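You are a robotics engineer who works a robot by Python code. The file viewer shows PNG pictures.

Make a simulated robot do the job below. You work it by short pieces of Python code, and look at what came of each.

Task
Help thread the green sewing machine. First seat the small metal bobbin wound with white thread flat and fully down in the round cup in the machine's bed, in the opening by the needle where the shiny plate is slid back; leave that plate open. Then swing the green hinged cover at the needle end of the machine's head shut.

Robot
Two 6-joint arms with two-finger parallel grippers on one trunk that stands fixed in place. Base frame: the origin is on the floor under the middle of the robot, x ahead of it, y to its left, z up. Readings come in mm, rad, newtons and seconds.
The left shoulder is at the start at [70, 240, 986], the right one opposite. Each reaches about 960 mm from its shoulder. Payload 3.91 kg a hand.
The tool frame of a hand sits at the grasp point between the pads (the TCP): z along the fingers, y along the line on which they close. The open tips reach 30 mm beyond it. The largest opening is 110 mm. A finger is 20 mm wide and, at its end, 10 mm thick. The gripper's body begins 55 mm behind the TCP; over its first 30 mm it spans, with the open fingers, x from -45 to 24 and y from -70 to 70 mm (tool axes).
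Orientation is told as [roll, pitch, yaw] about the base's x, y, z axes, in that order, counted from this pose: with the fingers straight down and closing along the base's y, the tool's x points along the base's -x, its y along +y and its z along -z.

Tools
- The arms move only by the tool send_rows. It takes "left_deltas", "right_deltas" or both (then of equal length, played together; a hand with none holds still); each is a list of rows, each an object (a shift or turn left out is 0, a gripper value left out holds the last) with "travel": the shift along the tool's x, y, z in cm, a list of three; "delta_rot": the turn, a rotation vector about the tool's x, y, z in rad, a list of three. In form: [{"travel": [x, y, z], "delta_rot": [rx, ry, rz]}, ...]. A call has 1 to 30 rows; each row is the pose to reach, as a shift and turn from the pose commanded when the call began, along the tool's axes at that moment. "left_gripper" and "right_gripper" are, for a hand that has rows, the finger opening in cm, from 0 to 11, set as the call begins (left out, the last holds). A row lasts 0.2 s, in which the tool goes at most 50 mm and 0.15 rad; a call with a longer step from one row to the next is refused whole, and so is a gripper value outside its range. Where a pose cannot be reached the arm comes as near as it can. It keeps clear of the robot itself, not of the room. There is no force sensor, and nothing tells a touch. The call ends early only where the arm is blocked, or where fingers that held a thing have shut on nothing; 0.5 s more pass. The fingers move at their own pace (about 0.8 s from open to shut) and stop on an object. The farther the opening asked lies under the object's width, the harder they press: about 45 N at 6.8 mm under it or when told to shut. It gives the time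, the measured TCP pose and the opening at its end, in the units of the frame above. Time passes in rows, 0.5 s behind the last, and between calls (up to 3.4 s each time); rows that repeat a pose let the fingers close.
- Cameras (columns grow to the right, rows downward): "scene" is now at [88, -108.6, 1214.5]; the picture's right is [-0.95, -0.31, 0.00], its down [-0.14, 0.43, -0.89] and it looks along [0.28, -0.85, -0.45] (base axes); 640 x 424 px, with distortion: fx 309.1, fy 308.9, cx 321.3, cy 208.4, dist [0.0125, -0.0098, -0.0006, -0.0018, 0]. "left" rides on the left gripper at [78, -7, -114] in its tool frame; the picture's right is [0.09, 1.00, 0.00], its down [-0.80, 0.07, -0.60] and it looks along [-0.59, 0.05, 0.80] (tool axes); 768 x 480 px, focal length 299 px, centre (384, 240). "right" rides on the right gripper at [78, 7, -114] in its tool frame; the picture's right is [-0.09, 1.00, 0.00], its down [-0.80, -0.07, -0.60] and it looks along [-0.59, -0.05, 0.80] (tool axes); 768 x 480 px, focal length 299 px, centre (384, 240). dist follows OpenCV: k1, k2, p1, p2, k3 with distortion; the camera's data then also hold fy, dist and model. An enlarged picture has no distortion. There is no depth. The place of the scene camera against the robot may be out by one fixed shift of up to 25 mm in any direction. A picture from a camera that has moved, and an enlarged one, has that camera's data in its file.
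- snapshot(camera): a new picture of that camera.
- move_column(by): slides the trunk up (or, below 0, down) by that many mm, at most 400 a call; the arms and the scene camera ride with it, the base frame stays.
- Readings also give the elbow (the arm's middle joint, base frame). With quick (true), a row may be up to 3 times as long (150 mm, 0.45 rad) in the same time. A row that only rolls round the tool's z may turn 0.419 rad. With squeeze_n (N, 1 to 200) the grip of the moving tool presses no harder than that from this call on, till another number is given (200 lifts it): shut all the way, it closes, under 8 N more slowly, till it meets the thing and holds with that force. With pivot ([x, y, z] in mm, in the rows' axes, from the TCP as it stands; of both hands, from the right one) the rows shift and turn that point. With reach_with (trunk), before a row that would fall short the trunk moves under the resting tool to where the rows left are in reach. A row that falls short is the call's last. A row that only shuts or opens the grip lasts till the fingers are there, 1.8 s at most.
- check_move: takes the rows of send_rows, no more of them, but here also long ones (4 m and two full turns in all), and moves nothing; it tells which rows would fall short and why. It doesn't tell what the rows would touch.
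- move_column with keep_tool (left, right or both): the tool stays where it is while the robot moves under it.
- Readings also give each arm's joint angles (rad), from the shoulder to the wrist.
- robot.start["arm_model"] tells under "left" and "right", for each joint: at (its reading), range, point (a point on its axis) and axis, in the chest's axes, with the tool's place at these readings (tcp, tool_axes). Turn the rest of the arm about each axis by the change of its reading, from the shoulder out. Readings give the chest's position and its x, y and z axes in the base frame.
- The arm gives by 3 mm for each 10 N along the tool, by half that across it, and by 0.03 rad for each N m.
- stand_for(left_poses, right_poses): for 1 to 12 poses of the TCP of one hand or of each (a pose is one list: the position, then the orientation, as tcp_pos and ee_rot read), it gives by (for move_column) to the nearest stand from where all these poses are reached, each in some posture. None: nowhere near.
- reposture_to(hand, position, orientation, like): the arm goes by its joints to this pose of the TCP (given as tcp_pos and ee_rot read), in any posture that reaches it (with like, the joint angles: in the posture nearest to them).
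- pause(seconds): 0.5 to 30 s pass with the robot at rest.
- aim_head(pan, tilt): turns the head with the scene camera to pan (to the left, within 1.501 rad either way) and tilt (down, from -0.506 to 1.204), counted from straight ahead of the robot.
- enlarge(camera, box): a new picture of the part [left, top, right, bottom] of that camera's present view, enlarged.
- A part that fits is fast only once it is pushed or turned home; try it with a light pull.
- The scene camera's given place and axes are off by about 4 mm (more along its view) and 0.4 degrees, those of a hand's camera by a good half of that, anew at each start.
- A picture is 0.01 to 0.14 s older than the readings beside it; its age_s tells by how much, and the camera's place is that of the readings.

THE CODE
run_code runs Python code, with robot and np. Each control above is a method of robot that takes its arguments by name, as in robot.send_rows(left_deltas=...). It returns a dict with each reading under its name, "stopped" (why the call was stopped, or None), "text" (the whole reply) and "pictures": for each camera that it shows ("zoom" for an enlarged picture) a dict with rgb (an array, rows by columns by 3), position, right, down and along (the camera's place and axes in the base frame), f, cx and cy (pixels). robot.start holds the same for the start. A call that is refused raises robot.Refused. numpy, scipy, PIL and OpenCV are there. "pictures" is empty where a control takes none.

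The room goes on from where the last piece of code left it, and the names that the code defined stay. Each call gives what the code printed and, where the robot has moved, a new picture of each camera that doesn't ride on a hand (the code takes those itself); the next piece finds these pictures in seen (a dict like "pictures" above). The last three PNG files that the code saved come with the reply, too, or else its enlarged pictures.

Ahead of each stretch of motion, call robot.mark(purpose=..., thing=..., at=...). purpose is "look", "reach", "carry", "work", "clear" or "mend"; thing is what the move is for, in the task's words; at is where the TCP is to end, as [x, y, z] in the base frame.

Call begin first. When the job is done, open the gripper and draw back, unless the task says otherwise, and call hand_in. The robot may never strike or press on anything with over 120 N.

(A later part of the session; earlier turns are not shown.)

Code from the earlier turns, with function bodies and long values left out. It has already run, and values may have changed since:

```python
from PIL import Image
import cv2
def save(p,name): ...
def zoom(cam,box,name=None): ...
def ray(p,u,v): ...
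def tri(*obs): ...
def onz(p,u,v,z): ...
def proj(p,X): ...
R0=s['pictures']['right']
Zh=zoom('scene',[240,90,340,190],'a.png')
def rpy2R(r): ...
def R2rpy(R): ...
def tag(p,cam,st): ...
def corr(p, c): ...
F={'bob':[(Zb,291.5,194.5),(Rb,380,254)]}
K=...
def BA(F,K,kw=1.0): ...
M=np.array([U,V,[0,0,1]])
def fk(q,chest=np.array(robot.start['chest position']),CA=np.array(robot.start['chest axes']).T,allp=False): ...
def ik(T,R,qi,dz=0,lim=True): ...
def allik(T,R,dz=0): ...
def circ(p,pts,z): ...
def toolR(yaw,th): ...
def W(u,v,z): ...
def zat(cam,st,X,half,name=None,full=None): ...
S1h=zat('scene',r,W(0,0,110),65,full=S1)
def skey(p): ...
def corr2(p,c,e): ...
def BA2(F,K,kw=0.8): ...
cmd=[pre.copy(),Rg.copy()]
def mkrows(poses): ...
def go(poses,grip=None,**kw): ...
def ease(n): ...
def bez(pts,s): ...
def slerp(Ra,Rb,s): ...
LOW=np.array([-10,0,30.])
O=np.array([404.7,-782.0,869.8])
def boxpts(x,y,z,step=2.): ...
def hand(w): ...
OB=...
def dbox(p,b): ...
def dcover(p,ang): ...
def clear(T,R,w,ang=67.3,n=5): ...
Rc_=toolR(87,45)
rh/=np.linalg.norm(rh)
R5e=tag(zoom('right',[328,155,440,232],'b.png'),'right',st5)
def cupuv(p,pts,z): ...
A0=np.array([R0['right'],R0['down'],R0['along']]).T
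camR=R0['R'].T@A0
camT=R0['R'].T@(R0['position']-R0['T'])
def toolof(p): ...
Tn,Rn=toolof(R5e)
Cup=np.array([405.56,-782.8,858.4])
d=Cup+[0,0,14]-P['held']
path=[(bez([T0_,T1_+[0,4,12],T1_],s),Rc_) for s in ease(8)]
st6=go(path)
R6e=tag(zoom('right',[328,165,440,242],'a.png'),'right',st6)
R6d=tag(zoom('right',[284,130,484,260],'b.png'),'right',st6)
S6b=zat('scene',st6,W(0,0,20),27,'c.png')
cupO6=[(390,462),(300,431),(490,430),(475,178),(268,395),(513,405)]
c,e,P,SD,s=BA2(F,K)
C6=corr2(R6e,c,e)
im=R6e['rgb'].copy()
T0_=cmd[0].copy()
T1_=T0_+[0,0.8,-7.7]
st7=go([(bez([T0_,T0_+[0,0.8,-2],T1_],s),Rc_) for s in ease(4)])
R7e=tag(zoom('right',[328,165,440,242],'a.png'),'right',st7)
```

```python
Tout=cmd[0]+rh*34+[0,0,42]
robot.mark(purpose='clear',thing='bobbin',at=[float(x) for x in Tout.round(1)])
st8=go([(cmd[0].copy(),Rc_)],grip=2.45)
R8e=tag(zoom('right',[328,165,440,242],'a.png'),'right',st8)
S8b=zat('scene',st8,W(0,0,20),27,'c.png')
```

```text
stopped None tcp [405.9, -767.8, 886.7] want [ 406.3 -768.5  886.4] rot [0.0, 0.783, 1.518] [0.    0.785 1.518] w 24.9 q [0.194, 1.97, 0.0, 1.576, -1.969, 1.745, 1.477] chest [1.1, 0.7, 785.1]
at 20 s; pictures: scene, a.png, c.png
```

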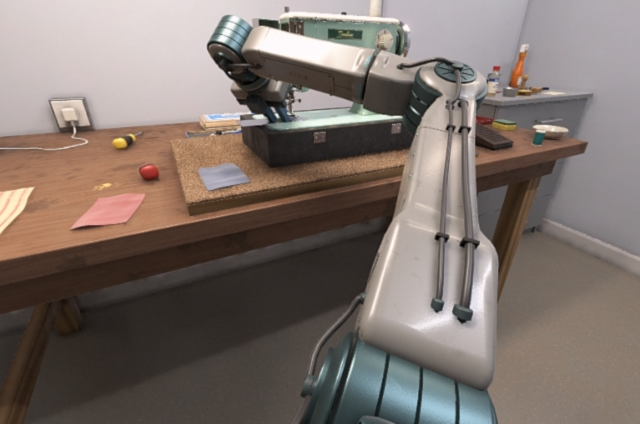

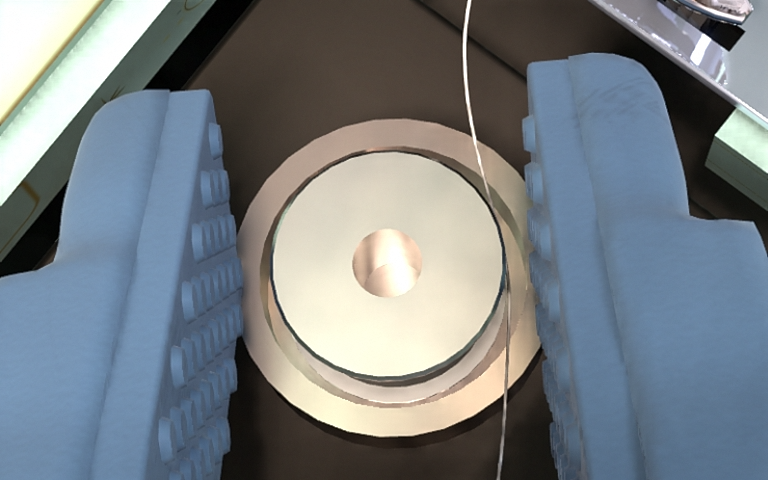

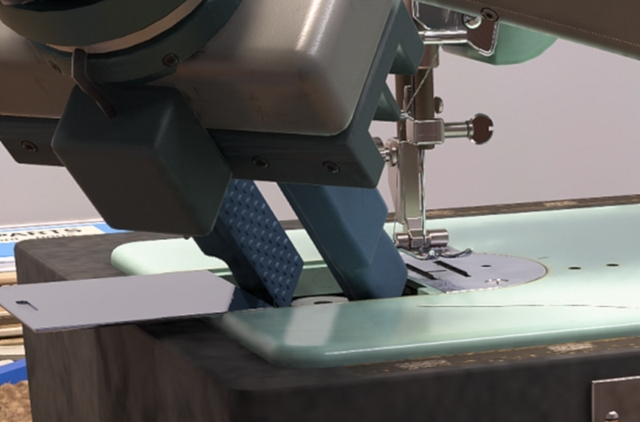

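```python
e6=e[skey(S6b)];k=c.copy();k[:6]+=e6
o,d_=ray(corr(S8b,k),322,302);t=(np.array([405.6,-782.5])-o[:2])@d_[:2]/(d_[:2]@d_[:2]);print('bobbin top',(o+t*d_).round(1))
OB.pop('case');HG=np.array([-20.5,-32.5,0])
CT=np.array([10,22.5,30.])
def cpt(al,dep=19.3,s_=44,z=180):
    a=np.radians(al);return W(HG[0]+dep*np.cos(a)+s_*np.sin(a),HG[1]-dep*np.sin(a)+s_*np.cos(a),z)
Rp=toolR(80,45)
from scipy.interpolate import CubicSpline,PchipInterpolator
T0_=cmd[0].copy()
Tpre=cpt(97)-Rp@CT
way=[T0_,T0_+rh*3+[0,0,9],T0_+rh*36+[0,0,42],W(62,22,115)-Rp@CT,W(68,-22,168)-Rp@CT,Tpre]
tt=[0,3,7,11,14,19]
sp=CubicSpline(tt,way,bc_type='clamped')
path=[(sp(i),slerp(Rc_,Rp,np.clip((i-6)/10,0,1))) for i in range(1,20)]
q=st8['right_joint angles']
for T,R in path:
    q,cst=ik(T,R,q,-200);print((M@(T+R@CT-O)).round(0),(T-T0_).round(1),clear(T,R,25,n=2),q.round(2),cst<1e-6)
print(robot.check_move(right_deltas=mkrows(path))['text'])
for al in (80,67,50,30,10,0):
    T=cpt(al)-Rp@CT;q,cst=ik(T,Rp,q,-200);print(al,clear(T,Rp,25,ang=min(al,67.3),n=4),q.round(2))
```

```text
bobbin top [ 406.1 -782.3  863.5]
[-25.   6.   4.] [ 0.3 -0.   1.2] [(1.7, 'tip', 'plate'), (3.0, 'tip', 'nplate')] [ 0.18  1.98  0.    1.57 -1.96  1.73  1.48] True
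[-25.   6.   7.] [0.6 0.6 4.4] [(3.1, 'tip', 'plate'), (3.6, 'cam', 'cover')] [ 0.17  1.99  0.    1.57 -1.95  1.73  1.48] True
[-23.   8.  11.] [0.2 3.  9. ] [(4.7, 'tip', 'plate'), (5.0, 'cam', 'cover')] [ 0.17  2.    0.    1.57 -1.93  1.73  1.48] True
[-21.  13.  17.] [-1.4  8.  14.6] [(5.3, 'tip', 'bedn'), (6.0, 'tip', 'plate')] [ 0.18  2.02  0.    1.57 -1.92  1.73  1.49] True
[-17.  19.  24.] [-2.8 15.4 21.5] [(9.5, 'tip', 'plate'), (9.8, 'tip', 'bedn')] [ 0.18  2.04  0.    1.59 -1.9   1.74  1.49] True
[-10.  25.  33.] [-2.3 24.9 30.5] [(18.3, 'tip', 'plate'), (18.8, 'tip', 'bedn')] [ 0.17  2.08  0.    1.59 -1.86  1.73  1.51] True
[ 1. 31. 44.] [ 1.9 36.  42. ] [(29.8, 'tip', 'plate'), (30.2, 'finger', 'cover')] [ 0.13  2.14  0.    1.58 -1.8   1.71  1.53] True
[16. 33. 59.] [10.8 47.9 56.5] [(29.4, 'tip', 'cover'), (36.2, 'finger', 'cover')] [ 0.08  2.22  0.    1.56 -1.72  1.68  1.56] True
[33. 33. 76.] [23.6 59.  73.6] [(30.3, 'tip', 'cover'), (47.9, 'finger', 'cover')] [ 0.02  2.3   0.    1.51 -1.63  1.65  1.56] True
[49. 28. 95.] [38.6 66.9 92.5] [(39.8, 'tip', 'cover'), (57.8, 'finger', 'cover')] [-0.04  2.38  0.    1.45 -1.55  1.62  1.55] True
[ 62.  20. 115.] [ 54.3  69.6 112.5] [(43.2, 'tip', 'cover'), (61.6, 'finger', 'cover')] [-0.1   2.44  0.    1.36 -1.48  1.6   1.51] True
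[ 70.   7. 135.] [ 69.2  65.6 132.8] [(42.4, 'tip', 'cover'), (59.7, 'finger', 'cover')] [-0.17  2.49  0.    1.25 -1.43  1.59  1.46] True
[ 72.  -8. 154.] [ 81.5  55.9 151.2] [(38.4, 'tip', 'cover'), (54.0, 'finger', 'cover')] [-0.23  2.52  0.    1.12 -1.39  1.58  1.39] True
[ 68. -23. 168.] [ 89.4  42.5 165.5] [(29.6, 'tip', 'cover'), (44.9, 'finger', 'cover')] [-0.29  2.54  0.    1.   -1.36  1.59  1.32] True
[ 59. -35. 177.] [ 91.7  26.9 174.2] [(20.3, 'tip', 'cover'), (31.9, 'finger', 'cover')] [-0.34  2.54  0.    0.9  -1.35  1.59  1.26] True
[ 47. -44. 181.] [ 89.9  11.3 178.1] [(16.3, 'tip', 'cover'), (17.6, 'finger', 'cover')] [-0.37  2.53  0.    0.83 -1.35  1.59  1.22] True
[ 34. -51. 181.] [ 86.   -2.3 178.9] [(6.5, 'finger', 'cover'), (14.8, 'tip', 'cover')] [-0.38  2.51  0.    0.79 -1.35  1.58  1.19] True
[ 25. -56. 181.] [ 82.1 -11.9 178.1] [(4.1, 'finger', 'cover'), (12.6, 'tip', 'cover')] [-0.38  2.5   0.    0.77 -1.36  1.57  1.17] True
[ 21. -57. 180.] [ 80.3 -15.6 177.5] [(3.1, 'finger', 'cover'), (11.6, 'tip', 'cover')] [-0.38  2.5   0.    0.76 -1.36  1.57  1.16] True
every row is in reach
80 [(-1.4, 'finger', 'cover'), (4.0, 'tip', 'cover'), (47.3, 'tip', 'head'), (51.6, 'body', 'cover')] [-0.33  2.5   0.    0.84 -1.38  1.58  1.21]
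67 [(-3.1, 'tip', 'cover'), (4.0, 'finger', 'cover'), (47.3, 'tip', 'head'), (56.8, 'body', 'cover')] [-0.29  2.5   0.    0.9  -1.4   1.6   1.24]
50 [(-1.2, 'tip', 'cover'), (6.4, 'finger', 'cover'), (45.3, 'tip', 'head'), (55.4, 'finger', 'head')] [-0.24  2.49  0.    0.98 -1.42  1.61  1.27]
30 [(-1.2, 'tip', 'cover'), (7.2, 'finger', 'cover'), (37.9, 'tip', 'head'), (48.0, 'finger', 'head')] [-0.18  2.47  0.    1.05 -1.45  1.63  1.3 ]
10 [(-1.1, 'tip', 'cover'), (9.4, 'finger', 'cover'), (25.9, 'tip', 'head'), (35.9, 'finger', 'head')] [-0.12  2.45  0.    1.1  -1.49  1.65  1.31]
0 [(-1.0, 'tip', 'cover'), (10.9, 'finger', 'cover'), (18.5, 'tip', 'head'), (28.6, 'finger', 'head')] [-0.09  2.44  0.    1.12 -1.51  1.66  1.31]
at 20 s; pictures: scene
```

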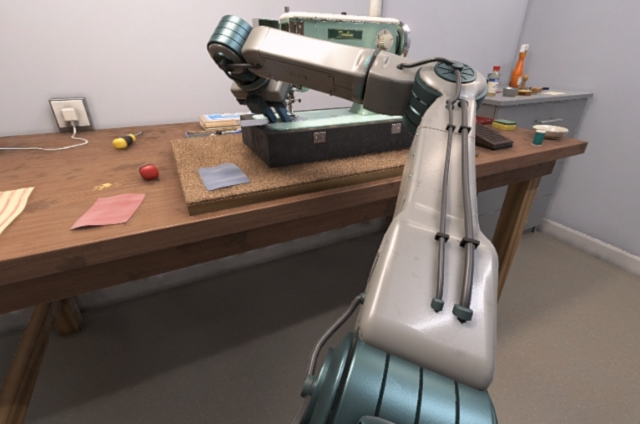

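```python
Tpre=W(27,-55,180)-Rp@CT
Tm=T0_+rh*30+[0,0,42]
seg1=[T0_,T0_+rh*2+[-.4,0,12],Tm-rh*12-[0,0,13],Tm]
seg2=[Tm,Tm+rh*40+[0,0,44],W(105,-20,180)-Rp@CT,Tpre]
path=[(bez(seg1,(i/6)**1.8),Rc_) for i in range(1,7)]
for i in range(1,13):
    t=i/12;s_=t+t*t-t**3
    path.append((bez(seg2,s_),slerp(Rc_,Rp,s_)))
q=st8['right_joint angles']
for T,R in path:
    q,cst=ik(T,R,q,-200);print((M@(T+R@CT-O)).round(0),(T-T0_).round(1),clear(T,R,25,n=2),q.round(2),cst<1e-6)
ck=robot.check_move(right_deltas=mkrows(path))['text'];print(ck)
if ck.startswith('every row') and min(clear(T,R,25)[0][0] for T,R in path)>1.5 and min(clear(T,R,25)[0][0] for T,R in path[5:-4])>12:
    robot.mark(purpose='reach',thing='green hinged cover',at=[float(x) for x in Tpre.round(1)])
    st9=go(path)
    R9=tag(robot.snapshot(camera='right')['pictures']['right'],'right',st9);save(R9,'a.png')
    R9c=zat('right',st9,W(0,-15,200),110,'b.png',R9);S9=zat('scene',st9,W(10,0,130),60,'c.png')
```

```text
[-25.   6.   4.] [-0.   0.3  1.5] [(1.8, 'tip', 'plate'), (3.1, 'tip', 'nplate')] [ 0.18  1.98  0.    1.57 -1.96  1.74  1.48] True
[-24.   7.   8.] [-0.   1.6  5.2] [(3.4, 'tip', 'plate'), (4.6, 'cam', 'cover')] [ 0.18  1.99  0.    1.57 -1.95  1.73  1.48] True
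[-22.   9.  14.] [ 0.1  4.8 11.4] [(5.1, 'tip', 'plate'), (5.7, 'cam', 'cover')] [ 0.17  2.01  0.    1.57 -1.93  1.73  1.48] True
[-18.  13.  22.] [ 0.4 10.6 19.8] [(8.1, 'cam', 'cover'), (8.1, 'tip', 'plate')] [ 0.16  2.04  0.    1.57 -1.9   1.72  1.49] True
[-11.  19.  33.] [ 0.9 19.4 30.3] [(15.1, 'cam', 'cover'), (18.2, 'tip', 'plate')] [ 0.15  2.08  0.    1.57 -1.85  1.71  1.5 ] True
[-3. 26. 44.] [ 1.6 30.  42. ] [(25.2, 'cam', 'cover'), (26.0, 'finger', 'cover')] [ 0.14  2.12  0.    1.57 -1.81  1.71  1.51] True
[ 6. 32. 57.] [ 4.6 39.7 54.9] [(24.9, 'tip', 'cover'), (27.7, 'tip', 'head')] [ 0.11  2.18  0.    1.56 -1.75  1.69  1.53] True
[17. 32. 74.] [12.8 48.1 71.2] [(20.2, 'tip', 'cover'), (36.3, 'finger', 'cover')] [ 0.07  2.25  0.    1.53 -1.68  1.67  1.53] True
[30. 28. 93.] [25.6 53.9 90.1] [(25.1, 'tip', 'cover'), (43.3, 'finger', 'cover')] [ 0.01  2.33  0.    1.46 -1.6   1.63  1.52] True
[ 43.  19. 113.] [ 41.3  56.2 110. ] [(28.8, 'tip', 'cover'), (47.0, 'finger', 'cover')] [-0.06  2.4   0.    1.37 -1.53  1.61  1.49] True
[ 53.   7. 132.] [ 57.5  54.3 129.3] [(28.4, 'tip', 'cover'), (46.8, 'finger', 'cover')] [-0.13  2.45  0.    1.27 -1.47  1.59  1.44] True
[ 59.  -7. 149.] [ 71.7  48.3 146.3] [(27.4, 'tip', 'cover'), (43.3, 'finger', 'cover')] [-0.2   2.49  0.    1.15 -1.42  1.58  1.39] True
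[ 60. -21. 162.] [ 82.   38.6 159.7] [(22.7, 'tip', 'cover'), (38.3, 'finger', 'cover')] [-0.26  2.52  0.    1.04 -1.38  1.58  1.33] True
[ 55. -33. 171.] [ 87.6  26.5 169. ] [(16.6, 'tip', 'cover'), (29.6, 'finger', 'cover')] [-0.31  2.52  0.    0.94 -1.36  1.58  1.28] True
[ 47. -43. 177.] [ 88.8  13.5 174.4] [(15.2, 'tip', 'cover'), (18.5, 'finger', 'cover')] [-0.35  2.52  0.    0.87 -1.36  1.58  1.23] True
[ 38. -50. 179.] [ 87.    1.7 176.8] [(8.7, 'finger', 'cover'), (15.2, 'tip', 'cover')] [-0.37  2.51  0.    0.81 -1.35  1.58  1.2 ] True
[ 30. -54. 180.] [ 84.5  -6.7 177.5] [(5.6, 'finger', 'cover'), (14.1, 'tip', 'cover')] [-0.38  2.51  0.    0.78 -1.36  1.57  1.18] True
[ 27. -55. 180.] [ 83.3  -9.8 177.5] [(5.0, 'finger', 'cover'), (13.5, 'tip', 'cover')] [-0.38  2.5   0.    0.77 -1.36  1.57  1.18] True
every row is in reach
stopped None tcp [489.9, -779.7, 1062.2] want [ 489.6 -778.4 1063.9] rot [0.005, 0.783, 1.405] [-0.     0.785  1.396] w 24.9 q [-0.375, 2.501, 0.0, 0.777, -1.36, 1.574, 1.169] chest [1.4, 0.9, 785.1]
at 24 s; pictures: scene, a.png, b.png, c.png
```

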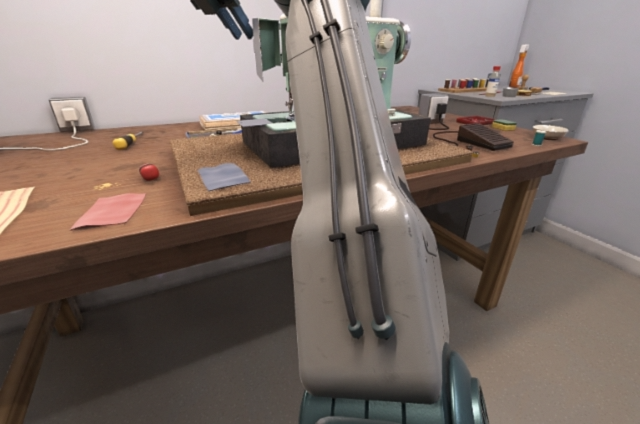

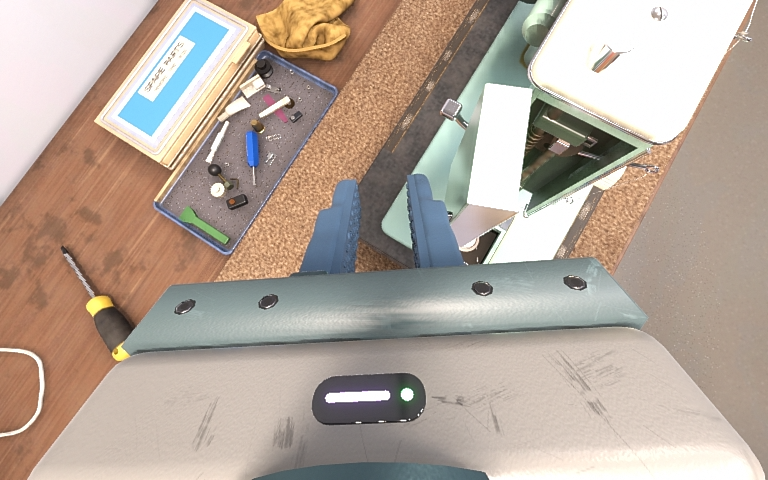

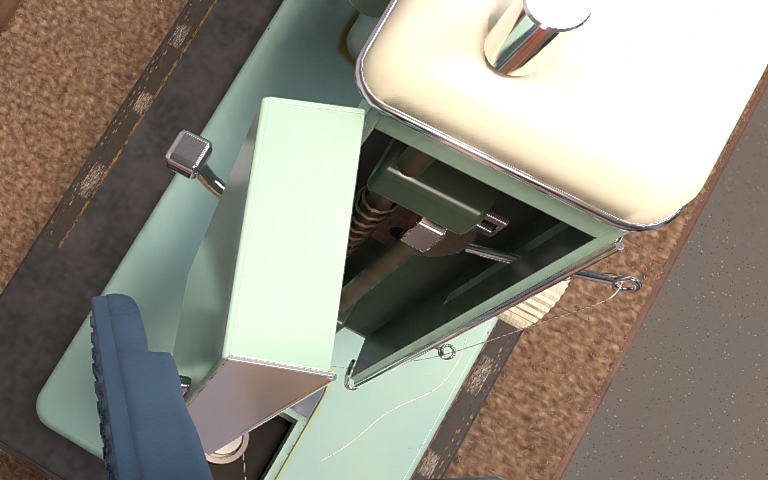

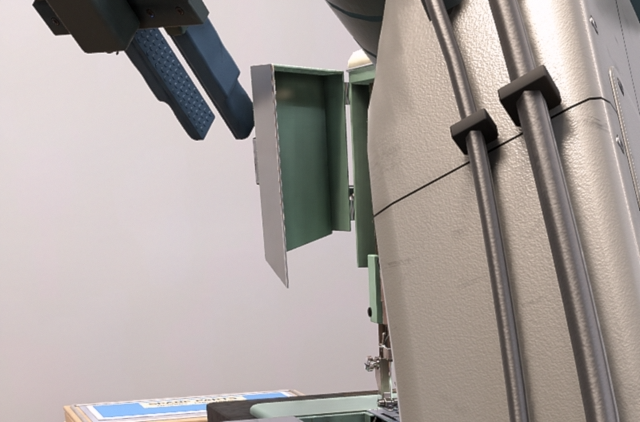

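```python
for n,uv in {'cv back top out':(263,97),'cv back top in':(364,110),'cv front top out':(226,357),'cv front top in':(335,376)}.items(): F[n].append((R9c,*uv))
for n,uv in {'cv front top out':(251,66),'cv front top in':(272,65),'cv front bot in':(288,288),'cv back top in':(344,71)}.items(): F[n].append((S9,*uv))
F['strip top']=[(R9c,620,245),(Zh,332,135),(S1h,360,58)]
c,e,P,SD,s=BA2(F,K);print(c.round(4),s.cost)
for n in P:
    if n.startswith('cv') or n in('strip top','cup','np near','np far'): print(n,(M@(P[n]-O)).round(1))
C9=corr2(R9c,c,e)
for n,uv,z in [('open top back',(377,126),196),('open top front',(593,237),196),('lid edge a',(410,119),204),('lid edge b',(600,216),204),('hinge',(368,112),200)]: print(n,(M@(onz(C9,*uv,O[2]+z)-O)).round(1))
R9h=zat('right',st9,W(-20,-32,200),30,'a.png',R9);S9h=zat('scene',st9,W(-20,-32,190),16,'b.png')
print('finger corner',(M@(onz(C9,130,299,O[2]+180)-O)).round(1))
```

```text
[ 5.8831  3.7459 -1.4517  0.0045  0.0026 -0.0073  0.1817  1.7833  2.0105 -0.0001 -0.0005  0.0006] 30.638591324902656
cup [  0.   -1.  -11.2]
np near [-27.4  30.5   0.3]
np far [-26.8 -32.7   0. ]
cv front top out [ 37.8 -30.1 202.9]
cv front top in [ 30.6 -10.8 202.9]
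cv front bot in [ 30.2 -11.   82.8]
cv front bot out [ 39.1 -25.7 100.5]
cv back top out [-13.4 -50.9 203. ]
cv back top in [-20.4 -32.2 203.3]
cv back bot in [-19.1 -31.2 115.2]
cv back bot out [-13.7 -47.7 114.5]
strip top [-23.3  24.3 198.4]
open top back [-24.5 -27.9 196. ]
open top front [-24.1  20.2 196. ]
lid edge a [-22.5 -23.6 204. ]
lid edge b [-22.1  16.  204. ]
hinge [-23.1 -31.2 200. ]
finger corner [ 29.1 -54.7 180. ]
at 24 s; pictures: a.png, b.png
```

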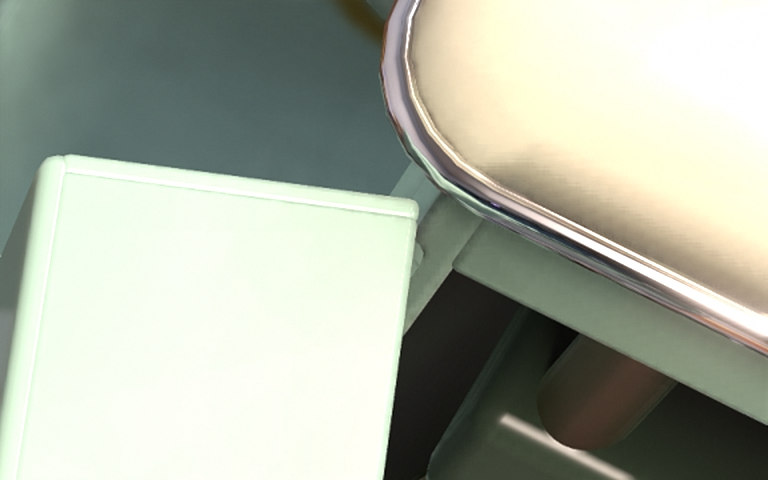

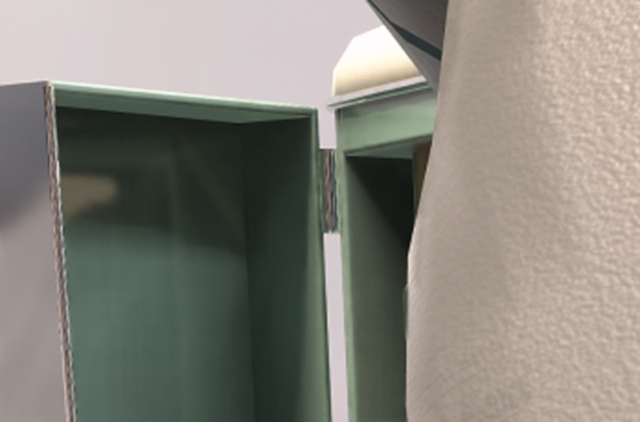

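```python
HG=np.array([-22,-31,0.])
p0=M@(cmd[0]+Rp@CT-O)-HG;a0=np.arctan2(p0[1],p0[0]);r0=np.hypot(*p0[:2])
p1=np.array([-4.0,12.5])-HG[:2];a1=np.arctan2(p1[1],p1[0]);r1=np.hypot(*p1)
path=[]
for s_ in ease(15):
    a=a0+(a1-a0)*s_;r_=r0+(r1-r0)*min(1,s_*2)
    path.append((W(HG[0]+r_*np.cos(a),HG[1]+r_*np.sin(a),180)-Rp@CT,Rp))
ck=robot.check_move(right_deltas=mkrows(path))['text'];print(ck)
assert ck.startswith('every row')
robot.mark(purpose='work',thing='green hinged cover',at=[float(x) for x in path[-1][0].round(1)])
st10=go(path)
R10=tag(robot.snapshot(camera='right')['pictures']['right'],'right',st10);save(R10,'a.png')
R10c=zat('right',st10,W(-15,0,200),75,'b.png',R10);S10=zat('scene',st10,W(0,10,130),60,'c.png')
```

```text
every row is in reach
stopped None tcp [421.7, -752.1, 1064.0] want [ 420.2 -751.9 1063.9] rot [0.008, 0.786, 1.407] [-0.     0.785  1.396] w 24.2 q [-0.084, 2.435, 0.0, 1.124, -1.515, 1.665, 1.3] chest [1.7, 1.0, 785.1]
at 28 s; pictures: scene, a.png, b.png, c.png
```

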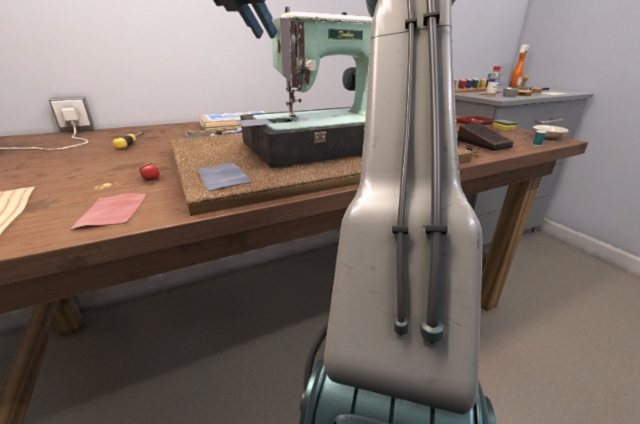

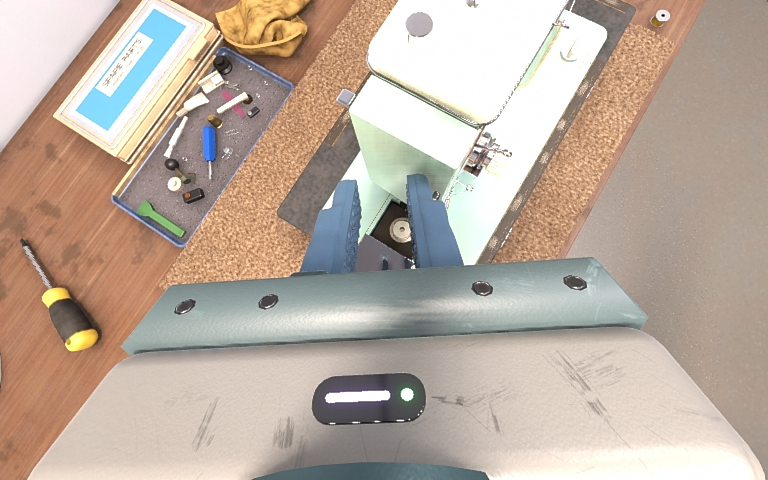

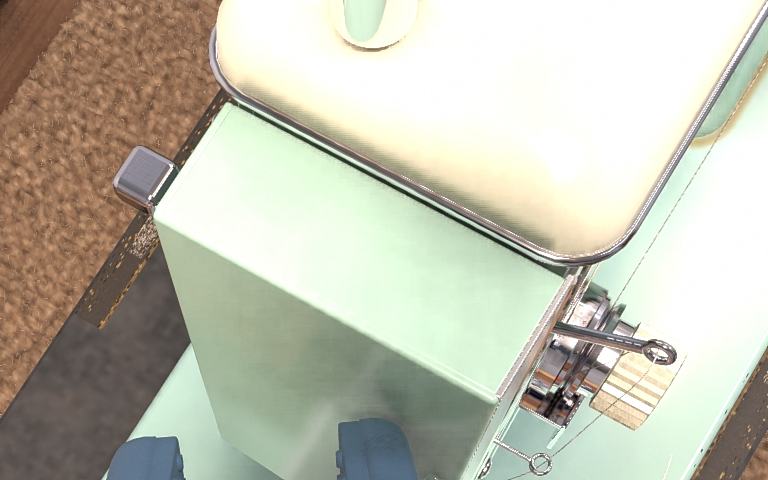

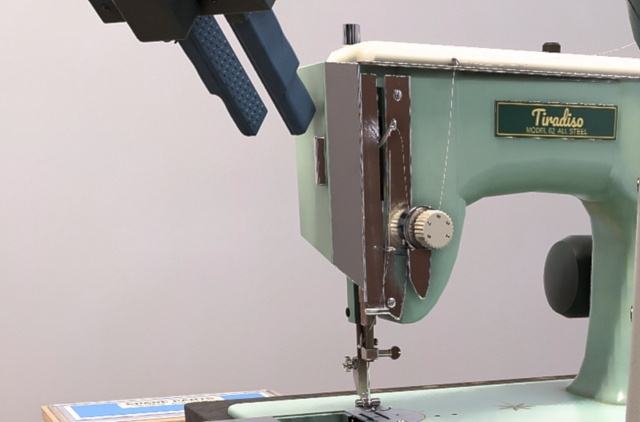

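```python
T0_=cmd[0].copy();Ta=W(25,32,186)-Rp@CT;Tb=W(55,85,200)-Rp@CT
pa=[(T0_+(Ta-T0_)*s_,Rp) for s_ in (0.15,0.55,1)]
pb=[(Ta+(Tb-Ta)*s_,Rp) for s_ in ease(6)]
ck=robot.check_move(right_deltas=mkrows(pa+pb))['text'];print(ck,clear(Ta,Rp,110,ang=0,n=2),clear(Ta,Rp,50,ang=0,n=2),clear(Tb,Rp,110,ang=0,n=2),ik(Tb,Rp,st10['right_joint angles'],-200))
assert ck.startswith('every row')
robot.mark(purpose='clear',thing='green hinged cover',at=[float(x) for x in Tb.round(1)])
r=go(pa);assert r['stopped'] is None
st11=go(pb,grip=11)
R11=tag(robot.snapshot(camera='right')['pictures']['right'],'right',st11)
R11c=zat('right',st11,W(-15,0,200),70,'a.png',R11);R11b=zat('right',st11,W(0,0,-8),36,'b.png',R11);S11=zat('scene',st11,W(0,10,110),65,'c.png')
```

```text
every row is in reach [(34.4, 'tip', 'cover'), (37.7, 'tip', 'guide')] [(26.0, 'tip', 'cover'), (40.2, 'tip', 'head')] [(94.5, 'tip', 'cover'), (97.3, 'tip', 'guide')] (array([-0.0019231 ,  2.55673984,  0.        ,  1.31835059, -1.39903127,  1.74042742,  1.44566146]), np.float64(3.1068853419710806e-17))
stopped None tcp [428.0, -718.2, 1068.8] want [ 427.2 -717.7 1069.9] rot [0.008, 0.786, 1.405] [-0.     0.785  1.396] w 25.0 q [-0.073, 2.482, 0.0, 1.183, -1.468, 1.688, 1.356] chest [1.2, 0.9, 785.1]
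stopped None tcp [410.7, -660.1, 1084.4] want [ 411.4 -658.9 1083.9] rot [0.002, 0.787, 1.398] [-0.     0.785  1.396] w 109.6 q [0.003, 2.555, 0.0, 1.319, -1.401, 1.744, 1.442] chest [1.1, 1.2, 785.1]
at 31 s; pictures: scene, a.png, b.png, c.png
```

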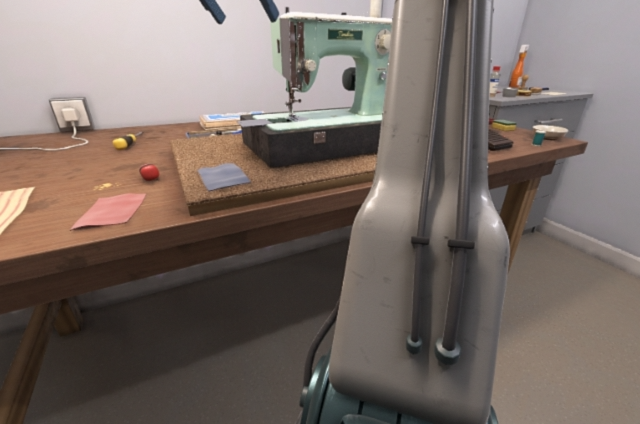

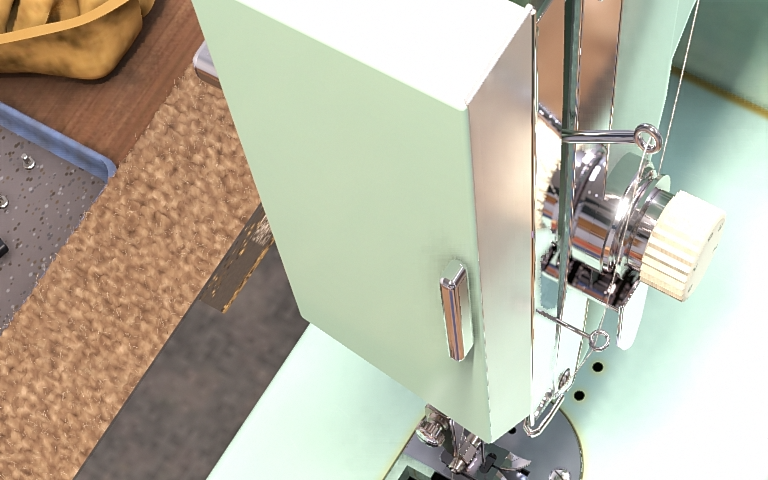

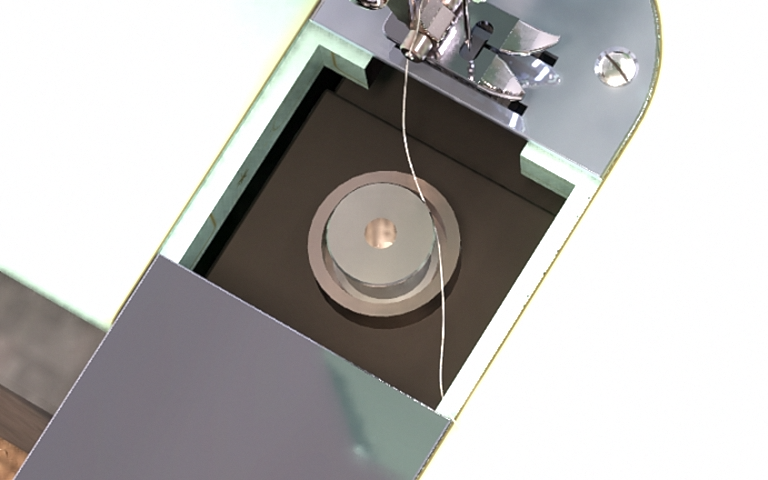

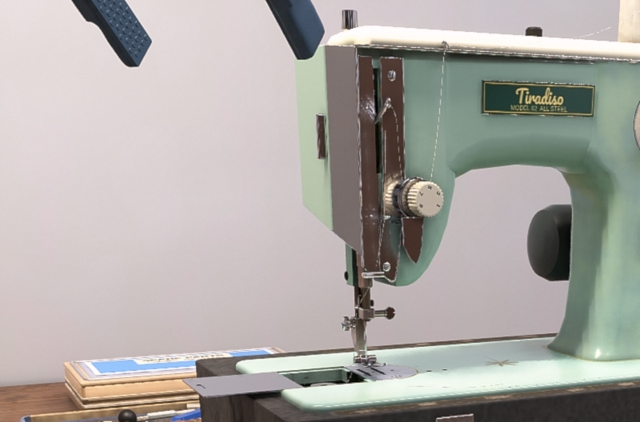

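```python
C=corr(R11c,c);a_=M@(onz(C,250,6,O[2]+203)-O);b_=M@(onz(C,464,108,O[2]+203)-O)
print(a_.round(1),b_.round(1),'cover angle',np.degrees(np.arctan2(b_[0]-a_[0],b_[1]-a_[1])).round(1))
C=corr(R11b,c);print('plate edge',(M@(onz(C,160,254,O[2])-O)).round(1),'bobbin',onz(C,381,233,863.5),'cup',onz(C,384,244,858.5))
zat('right',st11,W(30,-240,-100),70,'a.png',R11);zat('scene',st11,W(-20,25,150),32,'b.png');
```

```text
[ -1.6 -18.  203. ] [ -2.5  23.2 203. ] cover angle -1.3
plate edge [ 25.9 -33.4   0. ] bobbin [ 405.8 -783.7  863.5] cup [ 405.7 -783.6  858.5]
at 31 s; pictures: a.png, b.png
```

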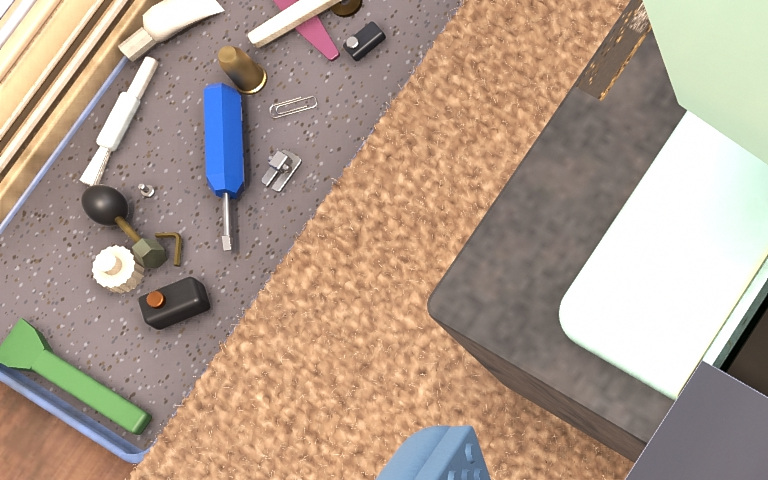

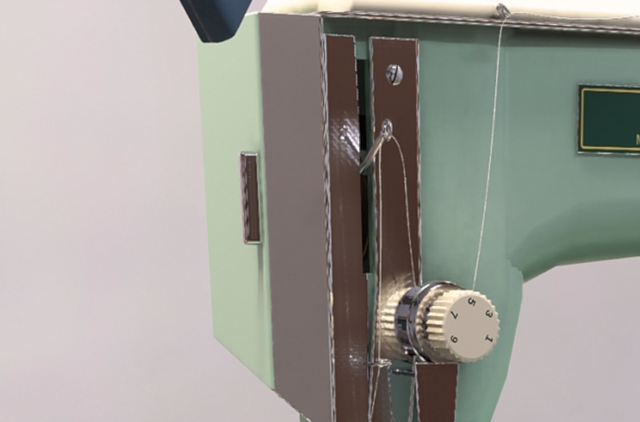

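Request:
hand_in()

```text
Handed in.
```

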